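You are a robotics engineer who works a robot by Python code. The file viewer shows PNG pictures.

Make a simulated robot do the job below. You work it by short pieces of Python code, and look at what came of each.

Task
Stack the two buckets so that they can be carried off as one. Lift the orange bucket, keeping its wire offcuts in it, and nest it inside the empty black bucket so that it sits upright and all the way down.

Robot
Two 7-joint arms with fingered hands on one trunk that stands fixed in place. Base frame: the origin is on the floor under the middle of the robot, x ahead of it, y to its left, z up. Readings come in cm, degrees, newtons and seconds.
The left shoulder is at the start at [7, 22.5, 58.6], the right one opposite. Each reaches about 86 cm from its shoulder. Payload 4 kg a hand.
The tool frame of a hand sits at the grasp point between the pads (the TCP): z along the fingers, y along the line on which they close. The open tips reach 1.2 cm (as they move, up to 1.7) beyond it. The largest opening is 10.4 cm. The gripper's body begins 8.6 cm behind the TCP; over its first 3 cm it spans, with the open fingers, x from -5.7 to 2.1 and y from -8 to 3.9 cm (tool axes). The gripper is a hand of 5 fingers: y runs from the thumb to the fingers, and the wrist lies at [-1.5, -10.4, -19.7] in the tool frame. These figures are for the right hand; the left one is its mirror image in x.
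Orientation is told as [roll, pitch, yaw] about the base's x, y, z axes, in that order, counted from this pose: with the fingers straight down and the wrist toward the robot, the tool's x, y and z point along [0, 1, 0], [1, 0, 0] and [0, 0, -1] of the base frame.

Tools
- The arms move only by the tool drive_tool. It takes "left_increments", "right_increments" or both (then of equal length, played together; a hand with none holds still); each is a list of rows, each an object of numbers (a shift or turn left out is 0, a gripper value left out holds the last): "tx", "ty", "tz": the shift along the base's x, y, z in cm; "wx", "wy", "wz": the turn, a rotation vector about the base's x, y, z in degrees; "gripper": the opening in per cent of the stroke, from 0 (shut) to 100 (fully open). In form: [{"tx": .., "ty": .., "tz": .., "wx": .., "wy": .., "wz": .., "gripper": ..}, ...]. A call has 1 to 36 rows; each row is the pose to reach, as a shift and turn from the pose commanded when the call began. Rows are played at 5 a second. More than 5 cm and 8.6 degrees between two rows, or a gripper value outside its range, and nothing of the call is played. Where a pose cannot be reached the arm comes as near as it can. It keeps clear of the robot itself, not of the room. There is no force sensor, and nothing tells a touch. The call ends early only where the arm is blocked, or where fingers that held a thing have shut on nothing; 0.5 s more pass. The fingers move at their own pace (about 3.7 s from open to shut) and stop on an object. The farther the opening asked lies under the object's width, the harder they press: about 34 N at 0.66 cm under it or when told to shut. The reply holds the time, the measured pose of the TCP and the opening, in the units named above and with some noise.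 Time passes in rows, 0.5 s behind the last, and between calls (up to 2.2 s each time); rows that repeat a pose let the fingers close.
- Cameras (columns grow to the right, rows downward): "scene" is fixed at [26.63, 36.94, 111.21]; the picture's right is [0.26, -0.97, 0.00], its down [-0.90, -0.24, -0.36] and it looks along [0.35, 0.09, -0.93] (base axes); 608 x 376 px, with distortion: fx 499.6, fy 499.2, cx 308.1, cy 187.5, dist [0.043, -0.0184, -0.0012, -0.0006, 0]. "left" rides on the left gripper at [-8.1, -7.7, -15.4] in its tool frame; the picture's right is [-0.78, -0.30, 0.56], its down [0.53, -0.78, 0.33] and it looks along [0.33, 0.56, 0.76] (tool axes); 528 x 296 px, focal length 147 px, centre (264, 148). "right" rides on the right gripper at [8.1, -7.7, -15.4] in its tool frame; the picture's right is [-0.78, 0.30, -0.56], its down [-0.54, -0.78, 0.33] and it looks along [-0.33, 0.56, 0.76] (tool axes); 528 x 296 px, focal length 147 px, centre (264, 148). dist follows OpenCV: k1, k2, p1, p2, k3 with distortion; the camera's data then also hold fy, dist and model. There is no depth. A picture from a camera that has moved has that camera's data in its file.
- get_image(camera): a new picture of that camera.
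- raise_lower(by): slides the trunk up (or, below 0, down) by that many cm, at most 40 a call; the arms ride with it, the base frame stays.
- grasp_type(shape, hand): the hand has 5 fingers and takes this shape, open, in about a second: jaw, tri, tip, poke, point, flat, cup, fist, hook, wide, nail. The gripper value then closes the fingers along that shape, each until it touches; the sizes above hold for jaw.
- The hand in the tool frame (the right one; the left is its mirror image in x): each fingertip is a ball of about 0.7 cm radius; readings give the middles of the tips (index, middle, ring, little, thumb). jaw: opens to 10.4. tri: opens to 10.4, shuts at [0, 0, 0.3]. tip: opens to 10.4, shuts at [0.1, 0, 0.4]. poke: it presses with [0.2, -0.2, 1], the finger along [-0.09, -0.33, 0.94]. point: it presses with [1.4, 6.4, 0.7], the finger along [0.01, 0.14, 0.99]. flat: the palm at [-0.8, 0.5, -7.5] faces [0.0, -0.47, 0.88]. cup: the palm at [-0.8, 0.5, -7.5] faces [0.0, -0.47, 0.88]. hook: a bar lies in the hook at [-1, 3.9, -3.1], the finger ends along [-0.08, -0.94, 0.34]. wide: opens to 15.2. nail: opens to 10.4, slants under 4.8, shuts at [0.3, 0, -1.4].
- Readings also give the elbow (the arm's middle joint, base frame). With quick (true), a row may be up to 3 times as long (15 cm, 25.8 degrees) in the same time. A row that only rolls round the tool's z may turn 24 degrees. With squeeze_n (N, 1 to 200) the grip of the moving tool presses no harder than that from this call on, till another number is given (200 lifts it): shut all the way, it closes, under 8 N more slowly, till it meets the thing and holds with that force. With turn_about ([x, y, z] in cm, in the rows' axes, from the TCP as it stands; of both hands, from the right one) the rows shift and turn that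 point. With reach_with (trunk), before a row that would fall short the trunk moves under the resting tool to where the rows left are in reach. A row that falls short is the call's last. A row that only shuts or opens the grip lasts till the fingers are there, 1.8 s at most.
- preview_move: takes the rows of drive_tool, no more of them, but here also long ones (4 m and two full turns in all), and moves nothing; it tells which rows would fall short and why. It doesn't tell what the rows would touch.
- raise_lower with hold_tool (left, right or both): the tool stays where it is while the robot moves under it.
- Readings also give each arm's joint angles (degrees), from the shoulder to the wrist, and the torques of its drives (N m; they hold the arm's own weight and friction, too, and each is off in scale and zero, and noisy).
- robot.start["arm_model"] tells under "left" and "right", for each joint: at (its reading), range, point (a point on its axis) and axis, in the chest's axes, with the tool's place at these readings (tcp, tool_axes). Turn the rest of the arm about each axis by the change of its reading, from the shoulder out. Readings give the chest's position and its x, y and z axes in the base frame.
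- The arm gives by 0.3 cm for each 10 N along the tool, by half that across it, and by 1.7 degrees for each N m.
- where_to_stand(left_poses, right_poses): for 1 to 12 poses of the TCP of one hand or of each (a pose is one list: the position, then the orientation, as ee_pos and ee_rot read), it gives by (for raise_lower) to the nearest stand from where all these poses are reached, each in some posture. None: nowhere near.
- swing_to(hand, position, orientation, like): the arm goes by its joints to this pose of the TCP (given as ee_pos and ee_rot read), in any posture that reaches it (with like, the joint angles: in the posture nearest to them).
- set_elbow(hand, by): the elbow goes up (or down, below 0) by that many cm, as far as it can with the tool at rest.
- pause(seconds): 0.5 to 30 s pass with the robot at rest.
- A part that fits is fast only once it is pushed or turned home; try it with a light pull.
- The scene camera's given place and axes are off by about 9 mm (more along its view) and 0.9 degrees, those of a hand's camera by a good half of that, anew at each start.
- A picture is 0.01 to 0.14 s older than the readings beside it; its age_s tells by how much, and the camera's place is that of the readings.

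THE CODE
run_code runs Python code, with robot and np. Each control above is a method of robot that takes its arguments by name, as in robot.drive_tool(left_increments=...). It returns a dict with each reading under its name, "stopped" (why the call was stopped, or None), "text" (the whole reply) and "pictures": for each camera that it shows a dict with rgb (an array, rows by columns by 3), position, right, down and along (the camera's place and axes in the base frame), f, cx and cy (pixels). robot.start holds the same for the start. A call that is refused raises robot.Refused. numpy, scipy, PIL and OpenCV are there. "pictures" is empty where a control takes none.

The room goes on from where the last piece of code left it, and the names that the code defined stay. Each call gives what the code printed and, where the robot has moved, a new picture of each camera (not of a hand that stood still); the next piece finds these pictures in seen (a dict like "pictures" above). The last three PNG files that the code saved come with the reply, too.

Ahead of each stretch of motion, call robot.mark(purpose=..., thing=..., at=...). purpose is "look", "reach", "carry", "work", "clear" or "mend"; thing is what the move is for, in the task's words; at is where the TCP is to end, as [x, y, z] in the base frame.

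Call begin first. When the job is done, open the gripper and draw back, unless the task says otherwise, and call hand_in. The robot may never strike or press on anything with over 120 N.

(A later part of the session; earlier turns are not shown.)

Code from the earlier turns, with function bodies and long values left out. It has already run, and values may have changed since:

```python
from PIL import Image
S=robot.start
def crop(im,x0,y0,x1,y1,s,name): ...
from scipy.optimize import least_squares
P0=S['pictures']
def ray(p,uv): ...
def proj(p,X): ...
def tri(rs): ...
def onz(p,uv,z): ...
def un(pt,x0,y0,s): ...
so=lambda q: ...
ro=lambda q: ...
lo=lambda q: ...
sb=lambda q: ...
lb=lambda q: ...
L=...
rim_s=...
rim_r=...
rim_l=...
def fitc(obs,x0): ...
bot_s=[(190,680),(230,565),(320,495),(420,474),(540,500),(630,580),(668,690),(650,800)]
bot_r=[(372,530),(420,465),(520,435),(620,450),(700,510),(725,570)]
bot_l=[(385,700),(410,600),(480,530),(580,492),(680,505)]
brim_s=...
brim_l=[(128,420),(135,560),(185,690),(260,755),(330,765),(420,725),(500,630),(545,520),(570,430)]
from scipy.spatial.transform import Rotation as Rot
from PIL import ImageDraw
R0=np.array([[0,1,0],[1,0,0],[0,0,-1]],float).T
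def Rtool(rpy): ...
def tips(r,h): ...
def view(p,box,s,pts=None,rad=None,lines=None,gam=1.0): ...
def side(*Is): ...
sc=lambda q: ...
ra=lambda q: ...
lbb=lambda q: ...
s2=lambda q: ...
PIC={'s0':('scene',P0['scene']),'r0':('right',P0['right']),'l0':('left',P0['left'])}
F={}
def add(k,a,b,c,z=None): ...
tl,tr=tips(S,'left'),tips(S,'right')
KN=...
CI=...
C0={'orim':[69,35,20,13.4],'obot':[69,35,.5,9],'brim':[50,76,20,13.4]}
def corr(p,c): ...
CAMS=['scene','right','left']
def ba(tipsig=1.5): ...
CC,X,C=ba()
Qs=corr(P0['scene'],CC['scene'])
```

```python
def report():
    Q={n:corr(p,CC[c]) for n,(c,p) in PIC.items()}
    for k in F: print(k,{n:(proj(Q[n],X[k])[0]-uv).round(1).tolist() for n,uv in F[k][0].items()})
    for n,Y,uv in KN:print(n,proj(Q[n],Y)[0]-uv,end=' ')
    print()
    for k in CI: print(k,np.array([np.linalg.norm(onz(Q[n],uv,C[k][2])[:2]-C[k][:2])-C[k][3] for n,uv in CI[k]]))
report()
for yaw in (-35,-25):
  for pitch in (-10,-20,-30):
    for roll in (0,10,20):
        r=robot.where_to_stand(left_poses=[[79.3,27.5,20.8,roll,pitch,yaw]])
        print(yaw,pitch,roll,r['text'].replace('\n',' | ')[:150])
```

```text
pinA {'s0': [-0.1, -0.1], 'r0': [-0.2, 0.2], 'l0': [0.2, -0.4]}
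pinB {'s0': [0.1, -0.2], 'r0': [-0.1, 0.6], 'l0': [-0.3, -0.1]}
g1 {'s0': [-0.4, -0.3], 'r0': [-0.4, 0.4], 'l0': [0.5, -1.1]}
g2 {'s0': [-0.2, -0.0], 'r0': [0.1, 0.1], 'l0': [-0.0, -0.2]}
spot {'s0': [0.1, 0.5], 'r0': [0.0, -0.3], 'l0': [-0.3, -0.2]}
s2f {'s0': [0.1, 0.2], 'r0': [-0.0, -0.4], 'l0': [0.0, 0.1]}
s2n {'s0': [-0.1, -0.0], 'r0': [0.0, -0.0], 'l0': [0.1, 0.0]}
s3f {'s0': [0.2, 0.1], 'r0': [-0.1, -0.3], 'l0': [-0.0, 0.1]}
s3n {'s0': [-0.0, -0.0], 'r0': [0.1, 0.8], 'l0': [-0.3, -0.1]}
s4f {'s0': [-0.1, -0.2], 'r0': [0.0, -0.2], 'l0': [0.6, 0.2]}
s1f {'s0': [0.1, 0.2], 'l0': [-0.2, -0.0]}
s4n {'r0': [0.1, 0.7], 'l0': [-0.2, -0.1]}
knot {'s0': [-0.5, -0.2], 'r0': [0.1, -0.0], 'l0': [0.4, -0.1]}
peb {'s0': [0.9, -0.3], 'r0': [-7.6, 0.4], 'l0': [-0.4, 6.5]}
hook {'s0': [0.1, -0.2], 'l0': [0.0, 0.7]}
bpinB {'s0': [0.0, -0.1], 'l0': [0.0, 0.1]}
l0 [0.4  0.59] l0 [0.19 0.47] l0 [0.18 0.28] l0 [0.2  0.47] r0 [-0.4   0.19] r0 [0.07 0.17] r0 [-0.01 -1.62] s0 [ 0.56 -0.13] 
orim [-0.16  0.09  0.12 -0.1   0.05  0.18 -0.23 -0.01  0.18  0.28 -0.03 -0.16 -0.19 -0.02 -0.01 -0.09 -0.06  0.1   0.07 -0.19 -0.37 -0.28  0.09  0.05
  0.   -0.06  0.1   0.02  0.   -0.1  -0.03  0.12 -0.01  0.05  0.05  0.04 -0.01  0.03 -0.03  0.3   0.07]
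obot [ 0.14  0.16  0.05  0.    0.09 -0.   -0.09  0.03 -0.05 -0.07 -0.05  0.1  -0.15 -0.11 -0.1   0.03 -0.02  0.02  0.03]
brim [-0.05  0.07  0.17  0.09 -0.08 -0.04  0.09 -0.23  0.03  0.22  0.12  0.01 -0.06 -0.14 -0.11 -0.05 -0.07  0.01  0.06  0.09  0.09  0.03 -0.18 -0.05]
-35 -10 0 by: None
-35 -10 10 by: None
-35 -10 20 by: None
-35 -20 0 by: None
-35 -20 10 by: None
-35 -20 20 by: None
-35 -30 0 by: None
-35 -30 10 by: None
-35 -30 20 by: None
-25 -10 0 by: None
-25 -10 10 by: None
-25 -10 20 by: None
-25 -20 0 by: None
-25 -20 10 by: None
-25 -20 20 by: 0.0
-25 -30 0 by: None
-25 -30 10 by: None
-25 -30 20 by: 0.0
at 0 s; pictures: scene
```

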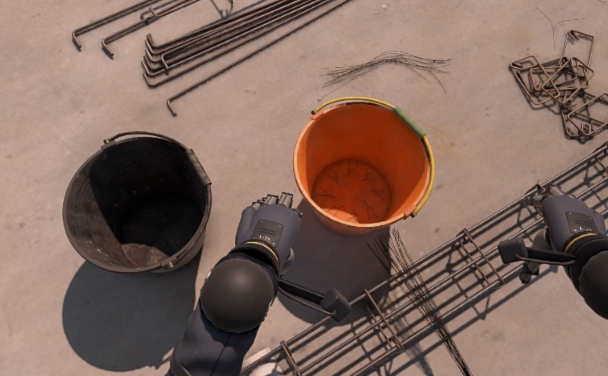

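```python
del F['peb']
CC,X,C=ba()
for k in ('pinA','pinB','g1','g2','bpinB'):print(k,X[k])
print(C,CC)
AM=S['arm_model']['left']
def fk(q):
    R=np.eye(3);t=np.zeros(3);pts=[]
    for i in range(7):
        p=np.array(AM['point'][i]);a=np.array(AM['axis'][i]);a=a/np.linalg.norm(a)
        pts.append(R@p+t)
        Ri=Rot.from_rotvec(a*np.radians(q[i]-AM['at'][i])).as_matrix()
        t=R@(p-Ri@p)+t;R=R@Ri
    return R@np.array(AM['tcp'])+t,R@np.array(AM['tool_axes']).T,np.array(pts)
for e in (2,10,15,20,25,30,35,40,50,60):
    q=list(AM['at']);q[3]=e;_,_,pts=fk(q);print(e,np.linalg.norm(pts[5]-pts[1]).round(2),end='; ')
print()
W=np.array([1.5,-10.45,-19.72])
def wd(p,rpy,zs): return np.linalg.norm(np.array(p)+Rtool(rpy)@W-[7,22.5,zs])
for yaw in (-35,-30,-25):
  for pitch in (-15,-25,-35):
    print(yaw,pitch,[ (roll,round(wd([79.2,27.5,21],[roll,pitch,yaw],58.6),1).item(),round(wd([79.2,27.5,21],[roll,pitch,yaw],51),1).item()) for roll in (0,10,15,20)])
```

```text
rms 0.5221937303958165 max 2.1845699648248025
pinA [76.96 47.06 20.33]
pinB [60.3  23.13 19.72]
g1 [81.28 30.83 21.68]
g2 [76.77 24.22 21.17]
bpinB [39.58 64.85 19.98]
{'orim': array([68.59, 35.03, 20.22, 13.35]), 'obot': array([68.59, 35.04,  0.54,  9.43]), 'brim': array([49.68, 75.05, 20.09, 13.48])} {'scene': array([-0.48,  0.33, -0.26, -0.28,  1.31,  0.26]), 'right': array([-0.42, -0.17,  0.27, -0.1 , -0.26, -0.07]), 'left': array([ 0.49,  0.08, -0.1 , -0.64,  0.13, -0.51])}
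2 64.07; 10 64.11; 15 63.98; 20 63.73; 25 63.36; 30 62.86; 35 62.25; 40 61.52; 50 59.7; 60 57.44; 
-35 -15 [(0, 65.9, 63.9), (10, 63.6, 61.4), (15, 62.5, 60.3), (20, 61.6, 59.3)]
-35 -25 [(0, 65.4, 63.0), (10, 63.0, 60.4), (15, 61.9, 59.4), (20, 61.1, 58.4)]
-35 -35 [(0, 65.5, 62.7), (10, 63.1, 60.2), (15, 62.1, 59.1), (20, 61.2, 58.2)]
-30 -15 [(0, 65.0, 62.9), (10, 62.8, 60.7), (15, 61.9, 59.7), (20, 61.1, 58.8)]
-30 -25 [(0, 64.2, 61.8), (10, 62.0, 59.5), (15, 61.2, 58.5), (20, 60.4, 57.7)]
-30 -35 [(0, 64.2, 61.4), (10, 62.0, 59.1), (15, 61.2, 58.1), (20, 60.5, 57.4)]
-25 -15 [(0, 64.1, 62.0), (10, 62.2, 60.0), (15, 61.4, 59.2), (20, 60.8, 58.5)]
-25 -25 [(0, 63.2, 60.7), (10, 61.3, 58.7), (15, 60.5, 57.9), (20, 59.9, 57.2)]
-25 -35 [(0, 63.1, 60.1), (10, 61.2, 58.1), (15, 60.4, 57.4), (20, 59.9, 56.7)]
at 0 s; pictures: none, as the robot has not moved
```

```python
from scipy.spatial.transform import Slerp
G=(X['g1']+X['g2'])/2; O=np.array([68.6,35.06,20.05])
av=X['pinA']-X['pinB'];av[2]=0;av/=np.linalg.norm(av);uv_=np.array([av[1],-av[0],0]);YAW=np.degrees(np.arctan2(uv_[1],uv_[0]));ez=np.array([0,0,1.])
print(G,YAW,(G-O)@uv_,(G-O)@av)
def mj(t): return t**3*(10-15*t+6*t*t)
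def ss(t): return t*t*(3-2*t)
def mkrows(poses):
    rows=[]
    for p,R,g in poses:
        d=np.array(p)-CMD[0];w=np.degrees(Rot.from_matrix(R@CMD[1].T).as_rotvec())
        row=dict(zip(('tx','ty','tz','wx','wy','wz'),map(float,np.r_[d,w])))
        if g is not None:row['gripper']=float(g)
        rows.append(row)
    return rows
def show(r):
    for k in ('stopped','t','left_ee_pos','left_ee_rot','left_grip_width','left_fingertips','left_joint angles','left_joint torques','left_elbow','right_ee_pos','chest position'):print(k,r.get(k))
def go(poses,**kw):
    global CMD,LAST
    r=robot.drive_tool(left_increments=mkrows(poses),**kw);LAST=r
    CMD=(np.array(poses[-1][0]),poses[-1][1]) if not r['stopped'] else (np.array(r['left_ee_pos']),Rtool(r['left_ee_rot']))
    show(r)
    if r['stopped']:print(r['text'])
    return r
def slerp(Ra,Rb,s): return Slerp([0,1],Rot.from_matrix([Ra,Rb]))(float(np.clip(s,0,1))).as_matrix()
RG=Rtool([6,-20,YAW])
PG=G-RG@np.array([0.4,0,-0.55]);PRE=PG+[0,0,5.5]
print(PG)
robot.mark(purpose='reach',thing='orange bucket (grip of its bail)',at=PG.tolist())
r=robot.raise_lower(by=-7.5);show(r)
CMD=(np.array(r['left_ee_pos']),Rtool([0,0,0]))
n=17;path=[]
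for i in range(1,n+1):
    s=ss(i/n);p=CMD[0]+(PRE-CMD[0])*s;p[2]=CMD[0][2]+(PRE[2]-CMD[0][2])*s**3
    path.append((p,slerp(CMD[1],RG,s),100-55*s))
print(robot.preview_move(left_increments=mkrows(path))['text'])
```

```text
[79.03 27.53 21.42] -34.83692531353734 12.860333386656432 -0.22809854893382014
[79.   27.13 20.87]
stopped None
t 1.5
left_ee_pos [42.32, 43.83, 32.66]
left_ee_rot [-0.1, 0.0, 0.1]
left_grip_width 10.37
left_fingertips [[-0.6, 5.74, 0.25], [1.16, 5.92, 0.35], [2.86, 6.06, 0.04], [4.28, 5.76, -1.89], [-0.01, -5.95, 0.16]]
left_joint angles [-2.1, 55.6, 30.6, 123.3, 60.9, -93.4, 12.3]
left_joint torques [5.39, 11.38, 4.81, 1.63, -0.35, 0.86, -0.12]
left_elbow [8.08, 50.3, 33.15]
right_ee_pos [52.96, 9.46, 33.28]
chest position [0.14, -0.02, 51.0]
every row is in reach
left fingertips at the last pose, as now bent (base frame): [[83.4, 23.5, 28.0], [84.4, 24.9, 28.1], [85.3, 26.3, 28.6], [85.2, 27.9, 30.5], [74.6, 30.3, 24.1]]
at 1 s; pictures: scene, right, left
```

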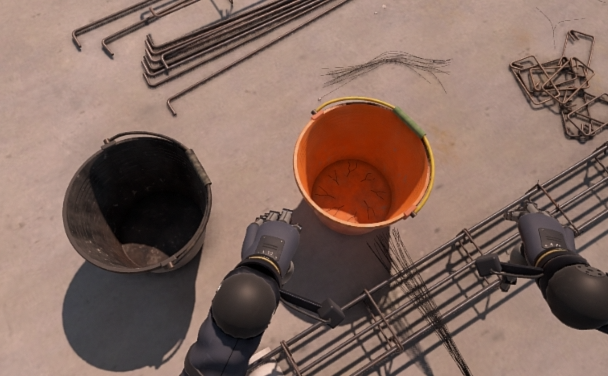

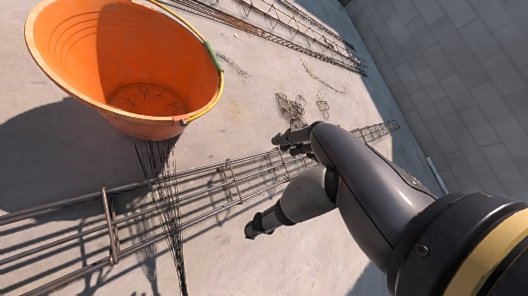

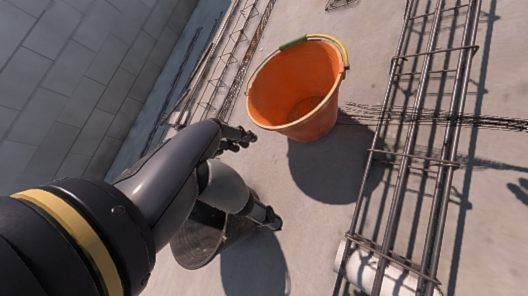

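```python
P1=dict(seen);S1=r
B=np.array([49.68,75.05,20.05]);RB=12.95
RT=Rtool([0,-25,YAW]);RC=Rtool([0,-25,3])
plan=[(PRE,RG,45),(PG,RG,45),(O+[0,0,RB-1],RT,10),(O+[0,0,RB+24],RT,10),(B+[0,0,RB+24],RC,10),(B+[0,0,RB+1],RC,10),(B+[-13,-1,4],Rtool([0,-5,3]),10)]
print(robot.preview_move(left_increments=mkrows(plan))['text'])
for p,R,g in plan:print(p,np.linalg.norm(p+R@W-[7,22.5,51]).round(1))
def ik(p,R,q0,zc=51):
    lo_,hi_=np.array(AM['range']).T
    def res(q):
        t,Rq,_=fk(q);return np.r_[(t+[0,0,zc]-p)*10,np.degrees(Rot.from_matrix(Rq@R.T).as_rotvec())*5,(q-q0)*.02]
    o=least_squares(res,np.clip(q0,lo_+.1,hi_-.1),bounds=(lo_,hi_));return o.x,np.abs(o.fun[:6]).max()
q=np.array(r['left_joint angles']);pp,Rp=CMD
for p,R,g in plan:
    for s in np.linspace(0,1,6)[1:]:q,e=ik(pp+(p-pp)*s,slerp(Rp,R,s),q)
    pp,Rp=p,R;print(q.round(0),round(e,2),fk(q)[2][3]+[0,0,51])
```

```text
every row is in reach
left fingertips at the last pose, as now bent (base frame): [[42.6, 73.8, 24.2], [42.7, 75.5, 24.1], [42.6, 77.2, 24.5], [42.1, 78.7, 26.4], [31.0, 73.8, 23.3]]
[79.   27.13 26.37] 60.4
[79.   27.13 20.87] 61.5
[68.6  35.06 32.  ] 53.8
[68.6  35.06 57.  ] 56.9
[49.68 75.05 57.  ] 61.8
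[49.68 75.05 34.  ] 58.7
[36.68 74.05 24.05] 55.9
[ 58.  20. -14.  46.  57. -56. -47.] 0.01 [34.56 33.19 36.23]
[ 56.  18. -13.  40.  60. -50. -55.] 0.0 [34.25 32.25 35.04]
[ 43.  35.  -2.  73.  70. -70. -41.] 0.0 [27.08 41.17 32.55]
[ 79.  35. -10.  62.  66. -88. -28.] 0.0 [34.17 41.06 47.9 ]
[ 90.  67.  -5.  38.  56. -86. -43.] 0.01 [20.22 52.73 52.93]
[ 29.  56.  40.  54.  64. -74. -51.] 0.0 [16.81 50.63 36.7 ]
[  5.  52.  55.  66.  58. -86. -49.] 0.0 [ 9.65 49.67 32.38]
at 1 s; pictures: scene
```

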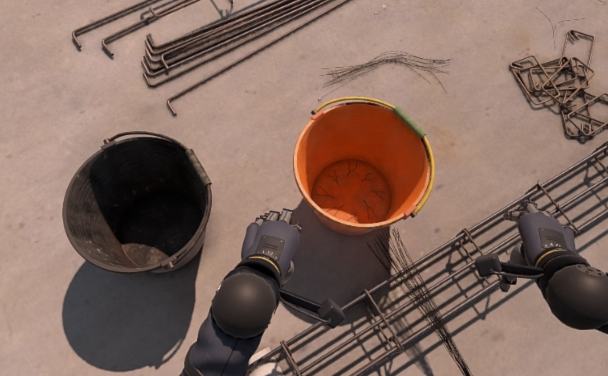

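```python
S2=go(path)
P2={c:robot.get_image(camera=c)['pictures'][c] for c in ('scene','left','right')}
def circ(c,r,n=60):
    t=np.linspace(0,2*np.pi,n);return np.c_[c[0]+r*np.cos(t),c[1]+r*np.sin(t),np.full(n,c[2])]
ln=[np.array([X['g1'],X['g2']]),circ(C['orim'],C['orim'][3])]
view(corr(P2['left'],CC['left']),(170,90,340,230),7,tips(S2,'left'),.7,ln[:1],gam=.7).save('a.png')
view(corr(P2['scene'],CC['scene']),(340,70,470,190),8,tips(S2,'left'),.7,ln,gam=.7).save('b.png')
view(corr(P2['right'],CC['right']),(140,0,260,110),8,tips(S2,'left'),.7,ln,gam=.7).save('c.png')
```

```text
stopped None
t 5.3
left_ee_pos [79.05, 27.24, 26.41]
left_ee_rot [6.1, -19.8, -34.9]
left_grip_width 4.64
left_fingertips [[-0.59, 3.01, 0.39], [1.03, 3.02, 0.32], [2.64, 3.2, -0.05], [4.26, 3.28, -1.2], [0.01, -3.06, 0.27]]
left_joint angles [59.4, 22.2, -20.8, 45.7, 62.1, -53.2, -45.7]
left_joint torques [18.54, 3.74, 2.82, 6.41, 0.39, 0.81, -0.01]
left_elbow [34.54, 34.3, 37.03]
right_ee_pos [52.99, 9.45, 33.25]
chest position [0.14, -0.02, 51.0]
at 5 s; pictures: scene, left, a.png, b.png, c.png
```

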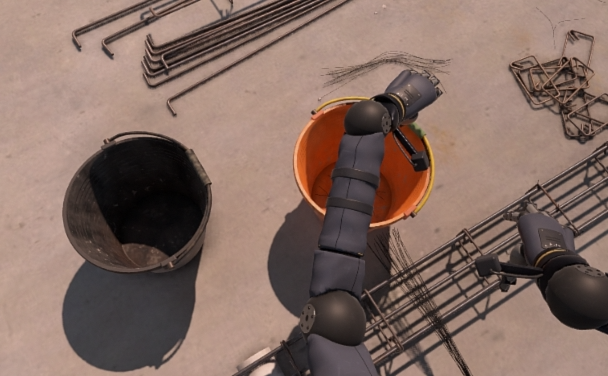

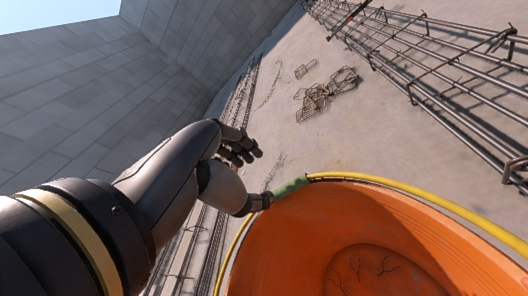

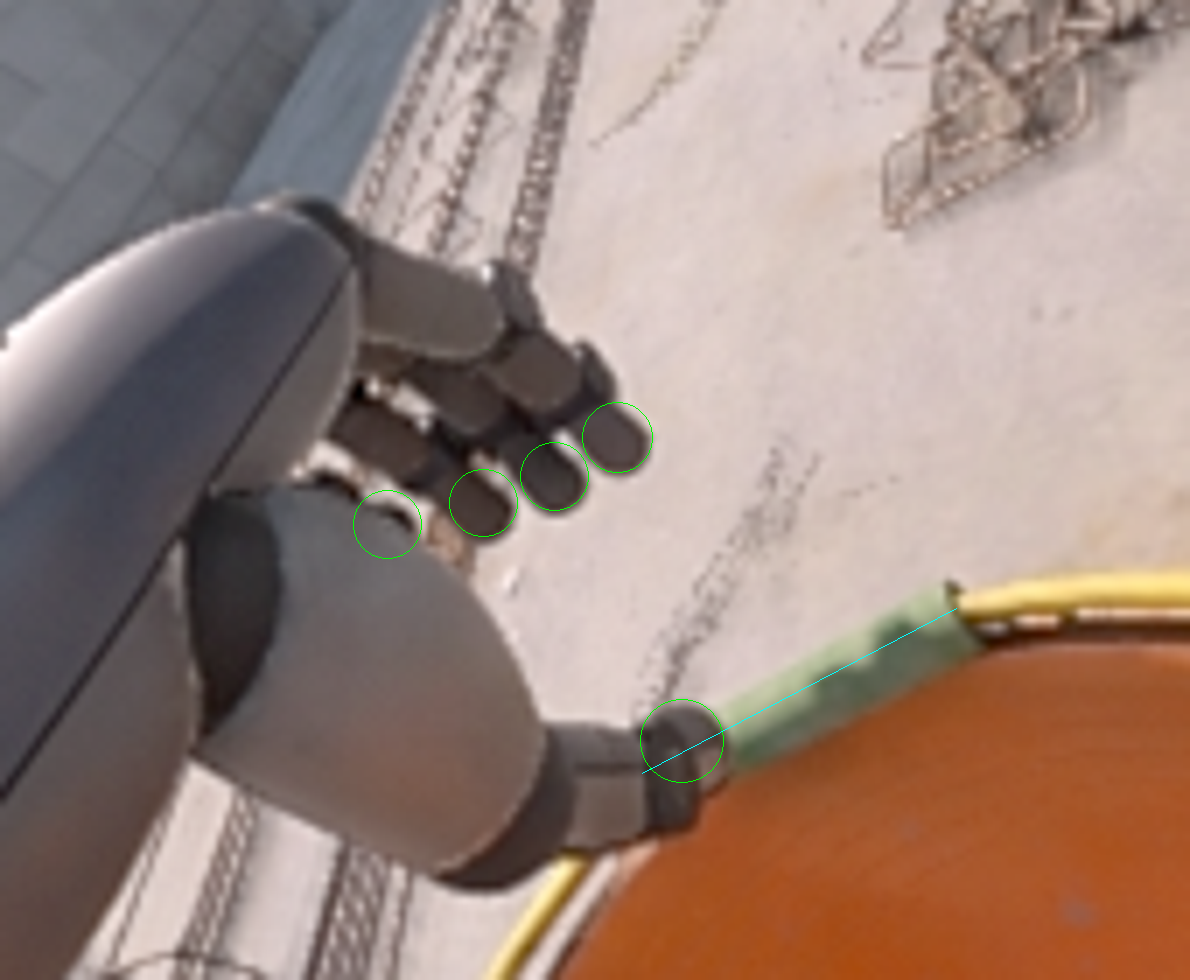

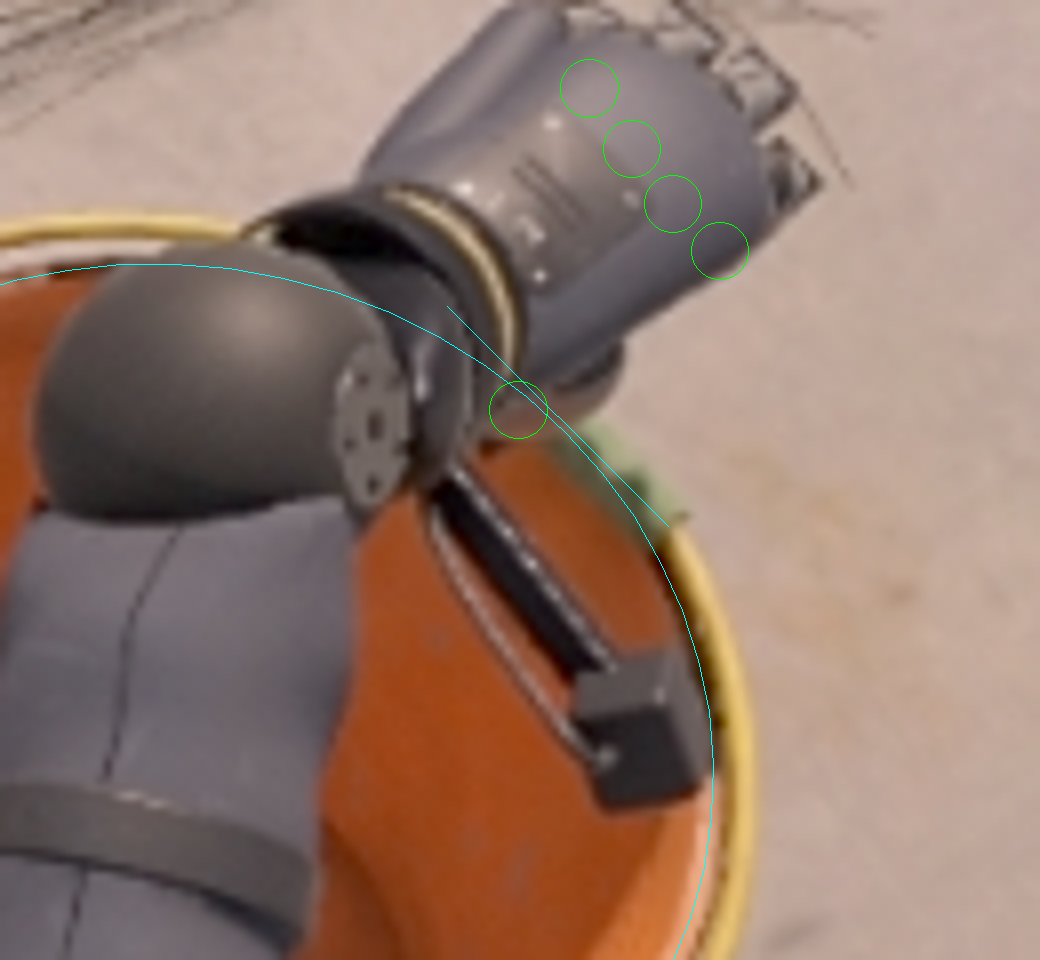

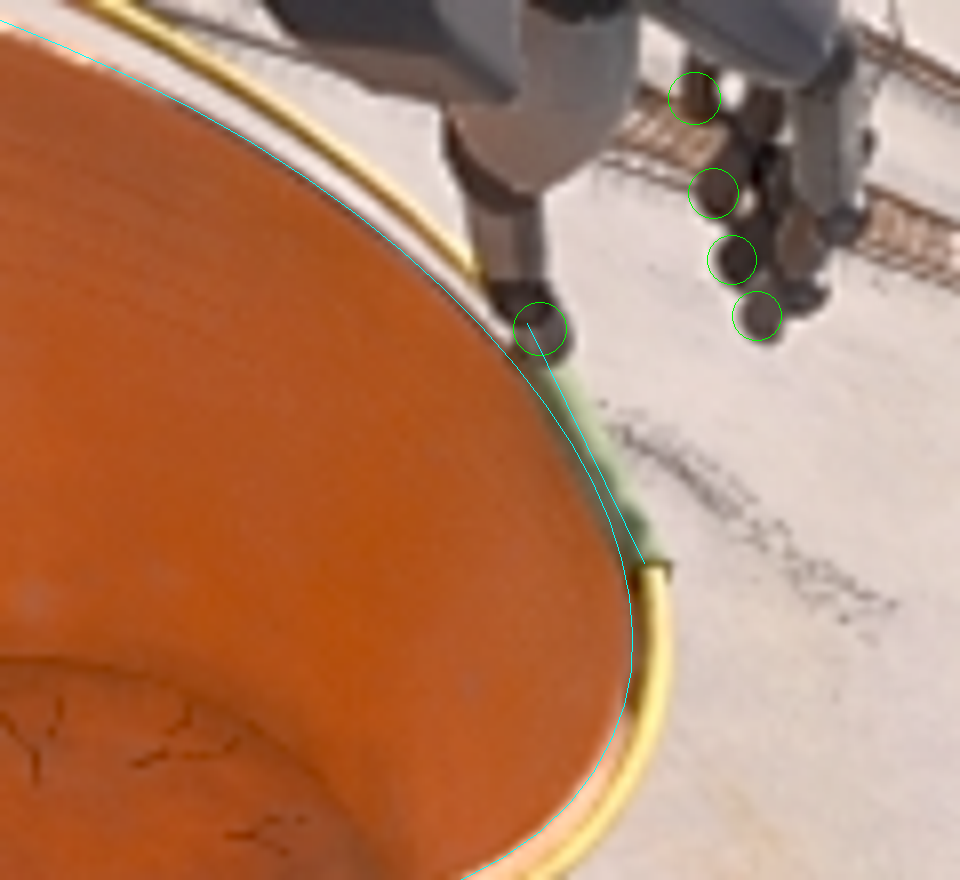

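```python
PIC.update({'l2':('left',P2['left']),'r2':('right',P2['right']),'s2':('scene',P2['scene'])})
l2=lambda q:un(q,170,90,7);r2=lambda q:un(q,140,0,8)
F['g2'][0].update({'l2':l2((964,614)),'r2':r2((648,568)),'s2':un((671,531),340,70,8)})
t2=tips(S2,'left')
KN+=[('l2',t2[0],l2((617,440))),('l2',t2[1],l2((554,480))),('l2',t2[2],l2((483,505))),('l2',t2[4],l2((684,745)))]
KN+=[('r2',t2[i],r2(q)) for i,q in enumerate([(762,319),(737,262),(715,196),(699,100),(543,333)])]
CC,X,C=ba(.8)
for k in ('pinA','pinB','g1','g2','bpinB'):print(k,X[k])
print(C,CC)
Ql=corr(P2['left'],CC['left'])
G=(X['g1']+X['g2'])/2
# silhouette edges of the grip: signed distance from its axis
for q in [(760,692),(850,637),(935,588),(760,768),(860,716),(975,652)]:
    o,d=ray(Ql,l2(q));nn=np.cross(av,d);nn/=np.linalg.norm(nn);print(q,((o-G)@nn).round(2),nn)
Qr=corr(P2['right'],CC['right'])
for q in [(590,395),(660,540),(540,405),(615,545)]:
    o,d=ray(Qr,r2(q));nn=np.cross(av,d);nn/=np.linalg.norm(nn);print(q,((o-G)@nn).round(2),nn)
print(G,(X['pinA']+X['pinB'])/2)
view(Qr,(10,0,240,150),5,np.array([X['pinA'],X['pinB']]),.5,[circ(C['orim'],C['orim'][3])]).save('a.png')
view(corr(P1['left'],CC['left']),(235,20,365,150),8,np.array([X['pinA'],X['pinB']]),.5,[circ(C['orim'],C['orim'][3]),np.array([X['g1'],X['g2']])]).save('b.png')
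```

```text
rms 0.5391016820421671 max 2.2237562122470065
pinA [76.82 47.08 20.38]
pinB [60.24 23.16 19.76]
g1 [81.15 30.88 21.73]
g2 [76.67 24.22 21.09]
bpinB [39.5  64.8  20.06]
{'orim': array([68.49, 35.06, 20.26, 13.32]), 'obot': array([68.49, 35.08,  0.55,  9.43]), 'brim': array([49.57, 75.  , 20.16, 13.46])} {'scene': array([-0.35,  0.39, -0.21, -0.28,  1.23,  0.21]), 'right': array([-0.41, -0.2 ,  0.28, -0.08, -0.35, -0.19]), 'left': array([ 0.49,  0.01, -0.1 , -0.78,  0.15, -0.51])}
(760, 692) -0.46 [-0.64  0.44 -0.63]
(850, 637) -0.5 [-0.64  0.44 -0.63]
(935, 588) -0.5 [-0.64  0.44 -0.63]
(760, 768) 0.86 [-0.67  0.47 -0.58]
(860, 716) 0.9 [-0.67  0.47 -0.58]
(975, 652) 0.86 [-0.67  0.47 -0.58]
(590, 395) -0.8 [-0.62  0.43 -0.65]
(660, 540) -0.64 [-0.63  0.44 -0.65]
(540, 405) 0.68 [-0.65  0.45 -0.62]
(615, 545) 0.63 [-0.65  0.45 -0.62]
[78.91 27.55 21.41] [68.53 35.12 20.07]
at 5 s; pictures: a.png, b.png
```

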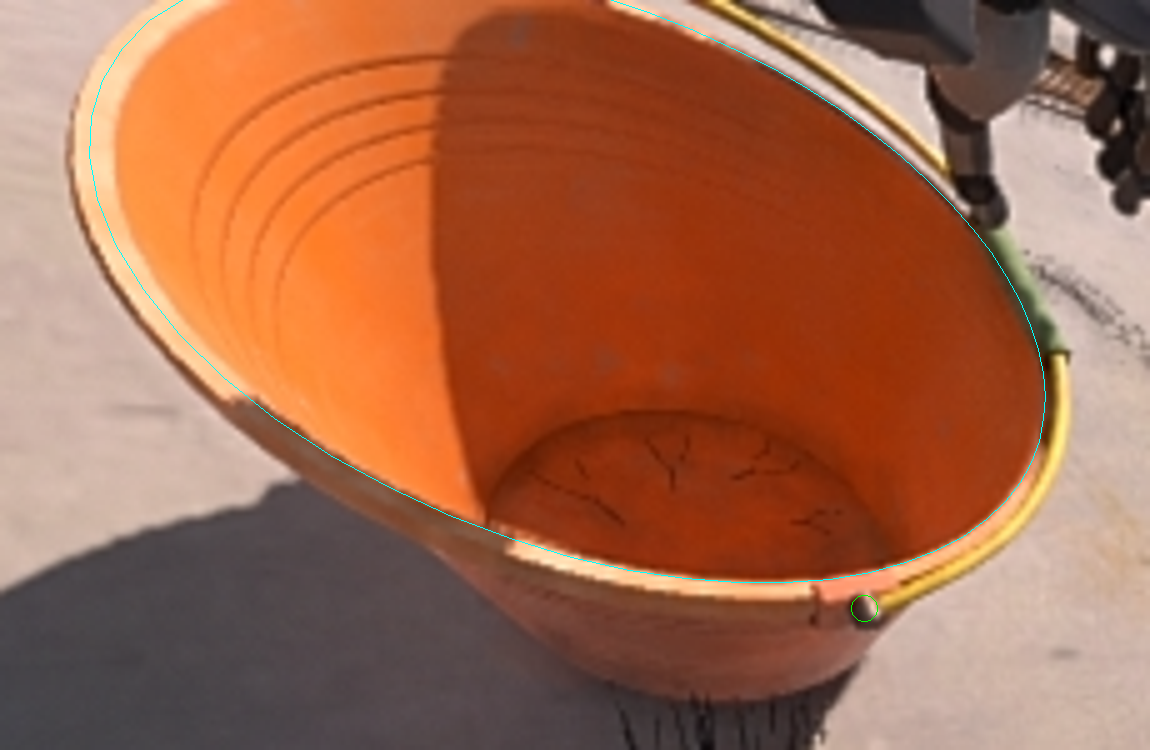

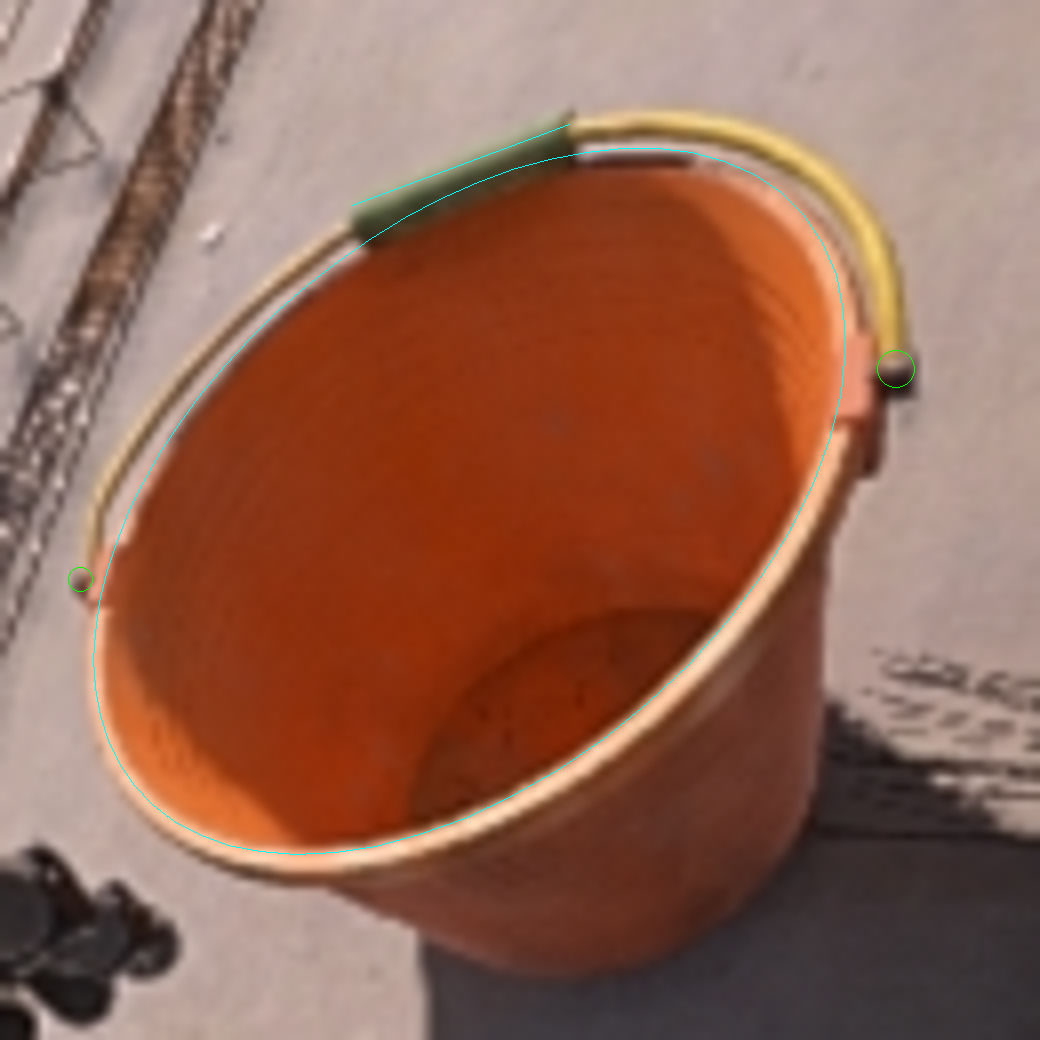

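```python
PIC['l1']=('left',P1['left'])
l1=lambda q:un(q,235,20,8);r2b=lambda q:un(q,10,0,5)
F['pinA'][0]['l1']=l1((83,590));F['pinB'][0]['l1']=l1((897,377));F['g1'][0]['l1']=l1((358,229));F['g2'][0]['l1']=l1((573,134));F['pinB'][0]['r2']=r2b((867,611))
CI['orim']+=[('r2',r2b(q)) for q in [(92,130),(112,55),(105,235),(160,325),(215,385),(560,558),(660,580),(760,590),(960,552),(1015,495)]]
CI['orim']+=[('l1',l1(q)) for q in [(104,690),(150,795),(250,853),(340,861),(450,839),(580,776),(700,673),(790,553),(828,470),(832,290),(790,215)]]
def ba2(tipsig=.8):
    fk_=[k for k in F if k not in('pinA','pinB','g1','g2')];ck=list(CI);pk=list(PIC)
    x0=np.r_[np.concatenate([CC[c] for c in CAMS]),np.concatenate([X[k] for k in fk_]),np.concatenate([C[k] for k in ck]),np.zeros(6*len(pk)),[YAW,14.5,20,12.9,21.2,4]]
    def unp(x):
        i=18+3*len(fk_);j=i+4*len(ck)
        cc={c:x[6*k:6*k+6] for k,c in enumerate(CAMS)};Xx=dict(zip(fk_,x[18:i].reshape(-1,3)));Cc=dict(zip(ck,x[i:j].reshape(-1,4)));nz=dict(zip(pk,x[j:-6].reshape(-1,6)))
        y,rp,zp,rg,zg,hl=x[-6:];u=np.array([np.cos(np.radians(y)),np.sin(np.radians(y)),0]);a=np.array([-u[1],u[0],0]);c=np.r_[Cc['orim'][:2],0]
        Xx.update(pinA=c+a*rp+ez*zp,pinB=c-a*rp+ez*zp,g1=c+u*rg+a*hl+ez*zg,g2=c+u*rg-a*hl+ez*zg)
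        return cc,Xx,Cc,nz,a
    def res(x):
        cc,X,C,nz,a=unp(x);Q={n:corr(p,cc[c]+nz[n]) for n,(c,p) in PIC.items()};r=[]
        r+=list(cc['scene']/[.6,.6,1,.6,.6,.6]);r+=list(cc['right']/.35);r+=list(cc['left']/.35)
        for n in pk:r+=list(nz[n]/(np.array([.05]*3+[.1]*3) if n[0]!='s' else .002))
        for k in F:
            for n,uv in F[k][0].items(): r+=list((proj(Q[n],X[k])[0]-uv)/.5)
            if F[k][1] is not None:r.append((X[k][2]-F[k][1])/.2)
        for n,Y,uv in KN:r+=list((proj(Q[n],Y)[0]-uv)/(1.5 if n[1]=='0' else .5))
        for k in ck:
            for n,uv in CI[k]:r.append((np.linalg.norm(onz(Q[n],uv,C[k][2])[:2]-C[k][:2])-C[k][3])/.2)
        for n,uv in [('l2',l2((760,730))),('l2',l2((855,676))),('r2',r2((565,400)))]:
            o,d=ray(Q[n],uv);nn=np.cross(a,d);r.append((o-X['g2'])@nn/np.linalg.norm(nn)/.1)
        r+=list((C['orim'][:2]-C['obot'][:2])/.05);r.append((C['obot'][2]-.5)/.3)
        return np.array(r)
    o=least_squares(res,x0,loss='soft_l1');cov=np.linalg.inv(o.jac.T@o.jac)
    print('rms',np.std(o.fun),'max',abs(o.fun).max(),o.x[-6:],np.sqrt(np.diag(cov))[-6:]);return unp(o.x)[:3],o.x[-6:]
(CC,X,C),M=ba2()
print(C,CC,X['bpinB'])
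```

```text
rms 0.6114374580904315 max 2.232233655782127 [-35.22  14.61  20.14  12.97  21.14   4.15] [0.24 0.08 0.19 0.11 0.19 0.06]
{'orim': array([68.43, 35.05, 20.13, 13.33]), 'obot': array([68.43, 35.04,  0.43,  9.42]), 'brim': array([49.46, 74.93, 20.17, 13.43])} {'scene': array([-0.53,  0.22, -0.22, -0.43,  1.34,  0.18]), 'right': array([-0.5 , -0.3 ,  0.22, -0.29, -0.24, -0.17]), 'left': array([ 0.43, -0.03, -0.16, -0.67,  0.24, -0.54])} [39.41 64.75 20.09]
at 5 s; pictures: none, as the robot has not moved
```

```python
YAW=M[0];uv_=np.array([np.cos(np.radians(YAW)),np.sin(np.radians(YAW)),0]);av=np.array([-uv_[1],uv_[0],0])
G=(X['g1']+X['g2'])/2;O=(X['pinA']+X['pinB'])/2;RB=np.linalg.norm(G-O)
RG=Rtool([5,-21,YAW]);GT=np.array([0.4,0,-0.42]);PG=G-RG@GT-[.03,.07,.02]
def line(p,R,g0,g1,n,f=ss):
    return [(CMD[0]+(p-CMD[0])*f(i/n),slerp(CMD[1],R,f(i/n)),None if g1 is None else g0+(g1-g0)*f(i/n)) for i in range(1,n+1)]
robot.mark(purpose='reach',thing='orange bucket (grip of its bail)',at=PG.tolist())
S3=go(line(PG,RG,45,36,6))
def pics(): return {c:robot.get_image(camera=c)['pictures'][c] for c in ('scene','left','right')}
P3=pics()
ln=[np.array([X['g1'],X['g2']]),circ(C['orim'],C['orim'][3])]
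view(corr(P3['left'],CC['left']),(200,110,320,220),9,tips(S3,'left'),.7,ln[:1],gam=.7).save('a.png')
view(corr(P3['right'],CC['right']),(165,10,255,100),11,tips(S3,'left'),.7,ln,gam=.7).save('c.png')
```

```text
stopped None
t 7.0
left_ee_pos [79.02, 27.14, 20.63]
left_ee_rot [4.9, -20.9, -35.1]
left_grip_width 3.62
left_fingertips [[-0.62, 2.44, 0.41], [1.07, 2.6, 0.41], [2.78, 2.66, 0.01], [4.27, 2.85, -1.22], [0.01, -2.49, 0.3]]
left_joint angles [57.0, 19.7, -18.1, 37.9, 66.8, -48.3, -56.1]
left_joint torques [18.6, 2.58, 2.11, 6.65, 0.5, 0.57, 0.03]
left_elbow [34.46, 33.08, 35.82]
right_ee_pos [53.0, 9.44, 33.25]
chest position [0.14, -0.02, 51.0]
at 7 s; pictures: scene, left, a.png, c.png
```

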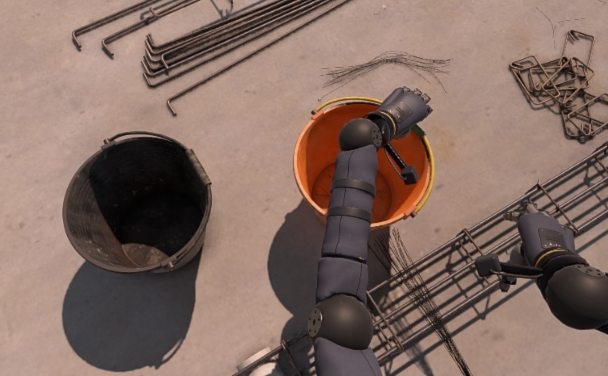

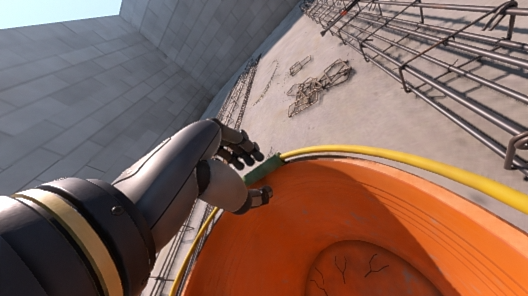

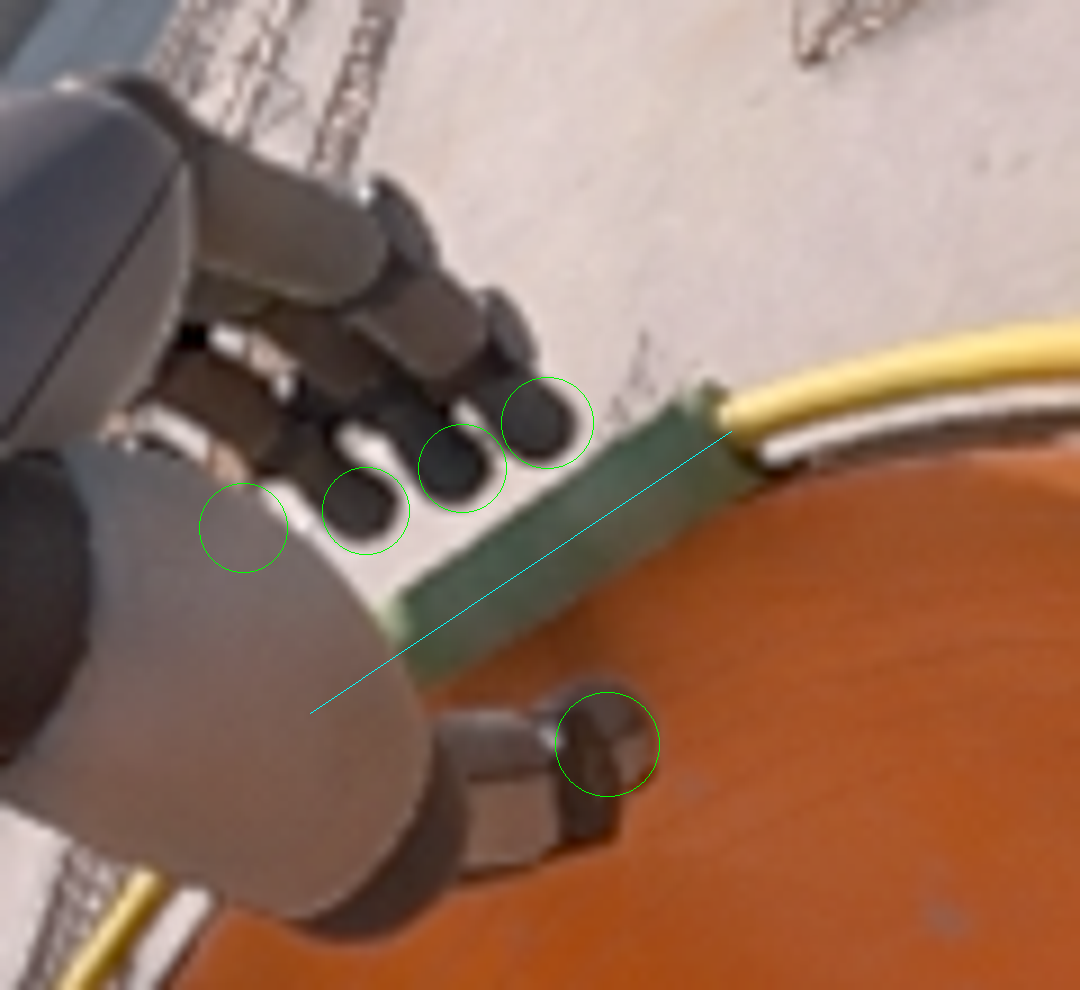

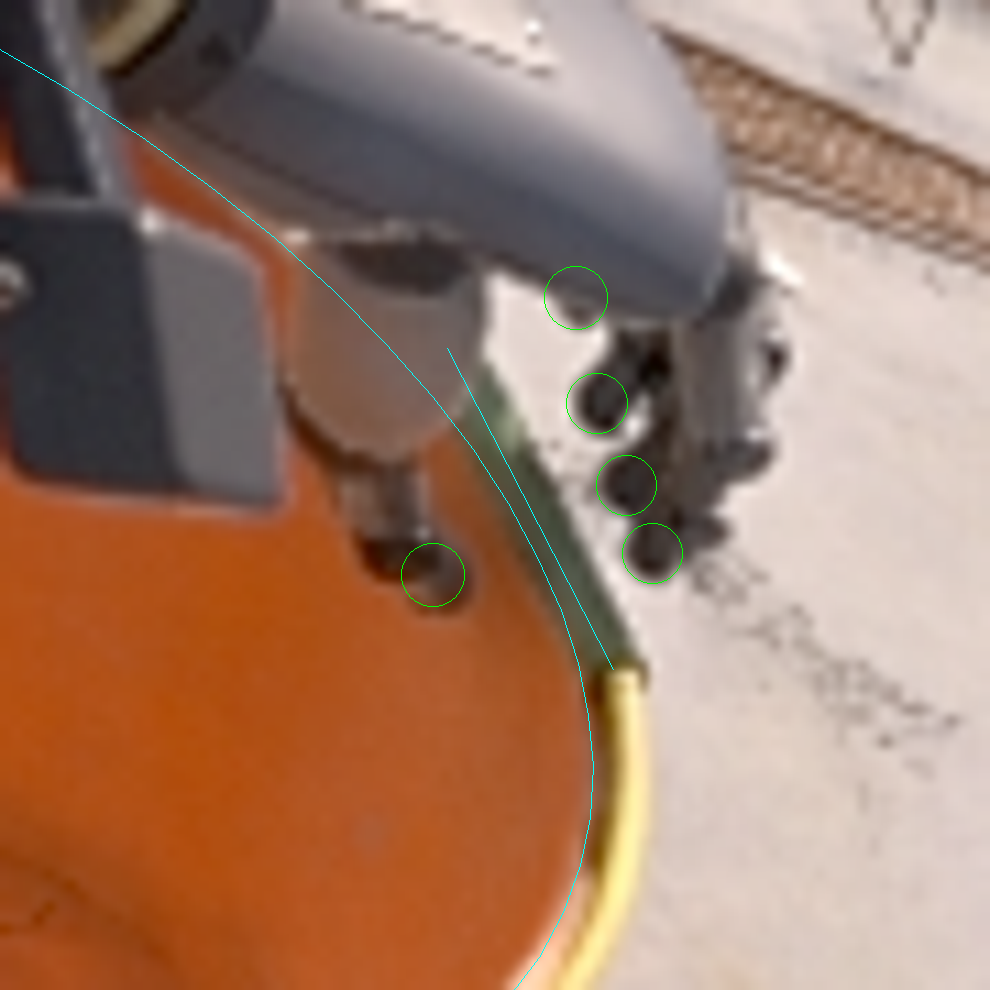

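```python
S4=go([(PG,RG,0)],squeeze_n=6)
P4=pics()
def closeups(P,S_,ln=None,rbox=(165,10,255,100),rs=11):
    view(corr(P['left'],CC['left']),(200,110,320,220),9,tips(S_,'left'),.7,ln and ln[:1],gam=.7).save('a.png')
    view(corr(P['right'],CC['right']),rbox,rs,tips(S_,'left'),.7,ln,gam=.7).save('c.png')
closeups(P4,S4,ln)
```

```text
stopped None
t 8.9
left_ee_pos [79.03, 27.13, 20.6]
left_ee_rot [5.1, -20.8, -35.1]
left_grip_width 0.93
left_fingertips [[-0.64, 0.97, 0.41], [1.16, 1.06, 0.35], [2.81, 1.33, -0.03], [4.31, 0.61, -1.17], [0.02, -1.31, 0.17]]
left_joint angles [57.0, 19.7, -18.1, 37.9, 66.8, -48.3, -56.1]
left_joint torques [18.36, 3.49, 1.96, 6.54, 0.5, 0.63, -0.03]
left_elbow [34.46, 33.08, 35.82]
right_ee_pos [53.0, 9.44, 33.24]
chest position [0.14, -0.02, 51.0]
at 9 s; pictures: scene, left, a.png, c.png
```

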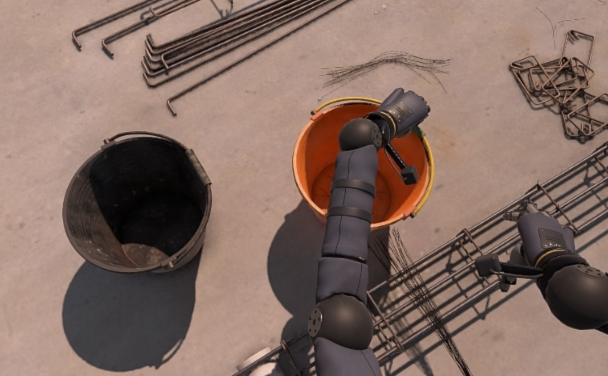

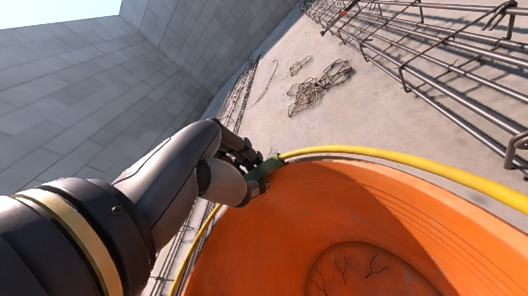

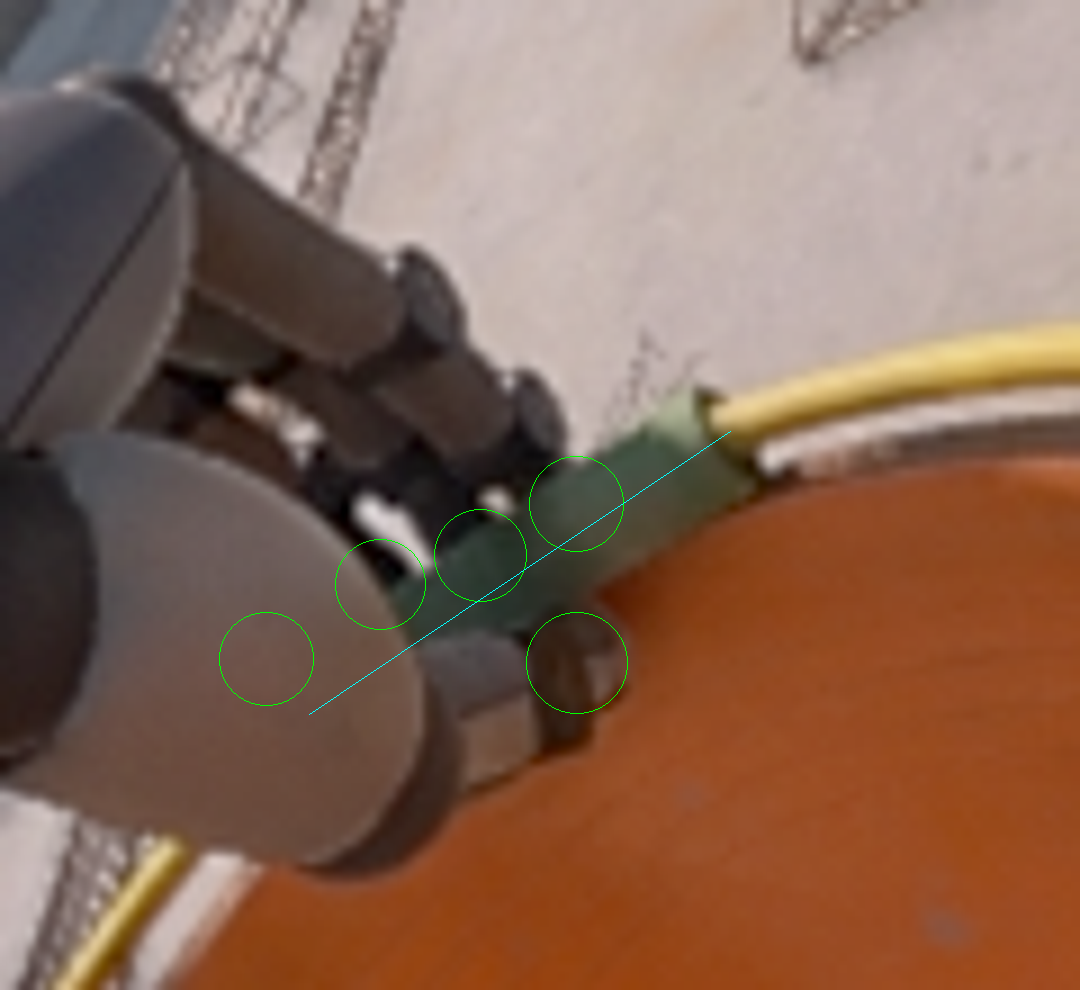

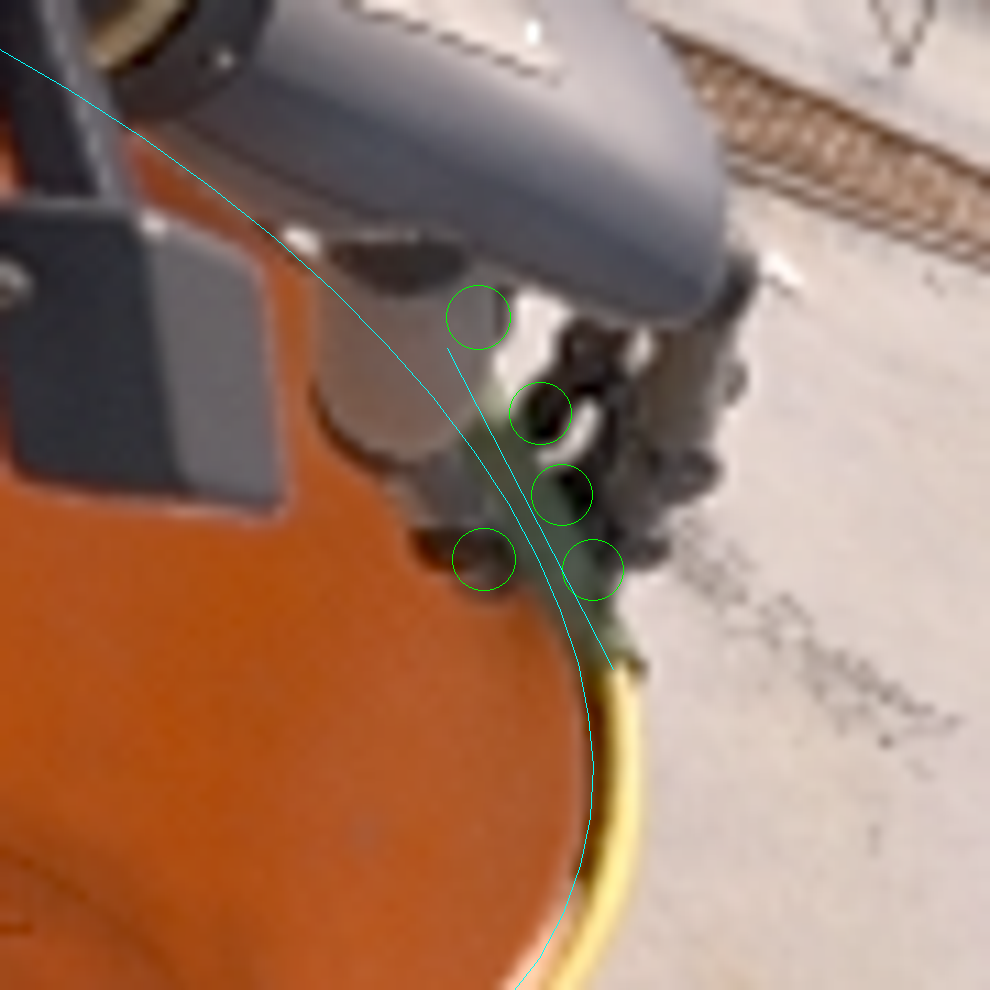

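```python
G0=PG+RG@GT; O1=O+(G0-G)
th0=np.degrees(np.arcsin((G-O)[2]/RB))
def arcpose(th):
    s=(th-th0)/(90-th0);R=Rtool([5,-21-9*s,YAW])
    return (O1+RB*(np.cos(np.radians(th))*uv_+np.sin(np.radians(th))*ez)-R@GT,R,None)
robot.mark(purpose='work',thing='orange bucket (raise its bail)',at=arcpose(90)[0].tolist())
n=9
S5=go([arcpose(th0+(45-th0)*ss(i/n)) for i in range(1,n+1)])
P5=pics()
Gn=CMD[0]+CMD[1]@GT
closeups(P5,S5,[np.array([Gn+4.15*av,Gn-4.15*av]),circ(C['orim'],C['orim'][3])],(10,0,250,150),5)
```

```text
stopped None
t 11.0
left_ee_pos [75.98, 29.29, 28.81]
left_ee_rot [5.1, -25.0, -35.4]
left_grip_width 0.76
left_fingertips [[-0.5, 0.68, 0.26], [1.14, 0.97, 0.4], [2.77, 1.19, -0.03], [4.31, 0.61, -1.17], [-0.07, -1.17, 0.24]]
left_joint angles [51.7, 27.8, -15.6, 59.6, 66.2, -55.5, -43.7]
left_joint torques [17.65, 4.41, 3.59, 5.25, 0.63, 0.77, 0.1]
left_elbow [31.0, 37.34, 34.53]
right_ee_pos [53.0, 9.44, 33.25]
chest position [0.14, -0.02, 51.0]
at 11 s; pictures: scene, left, a.png, c.png
```

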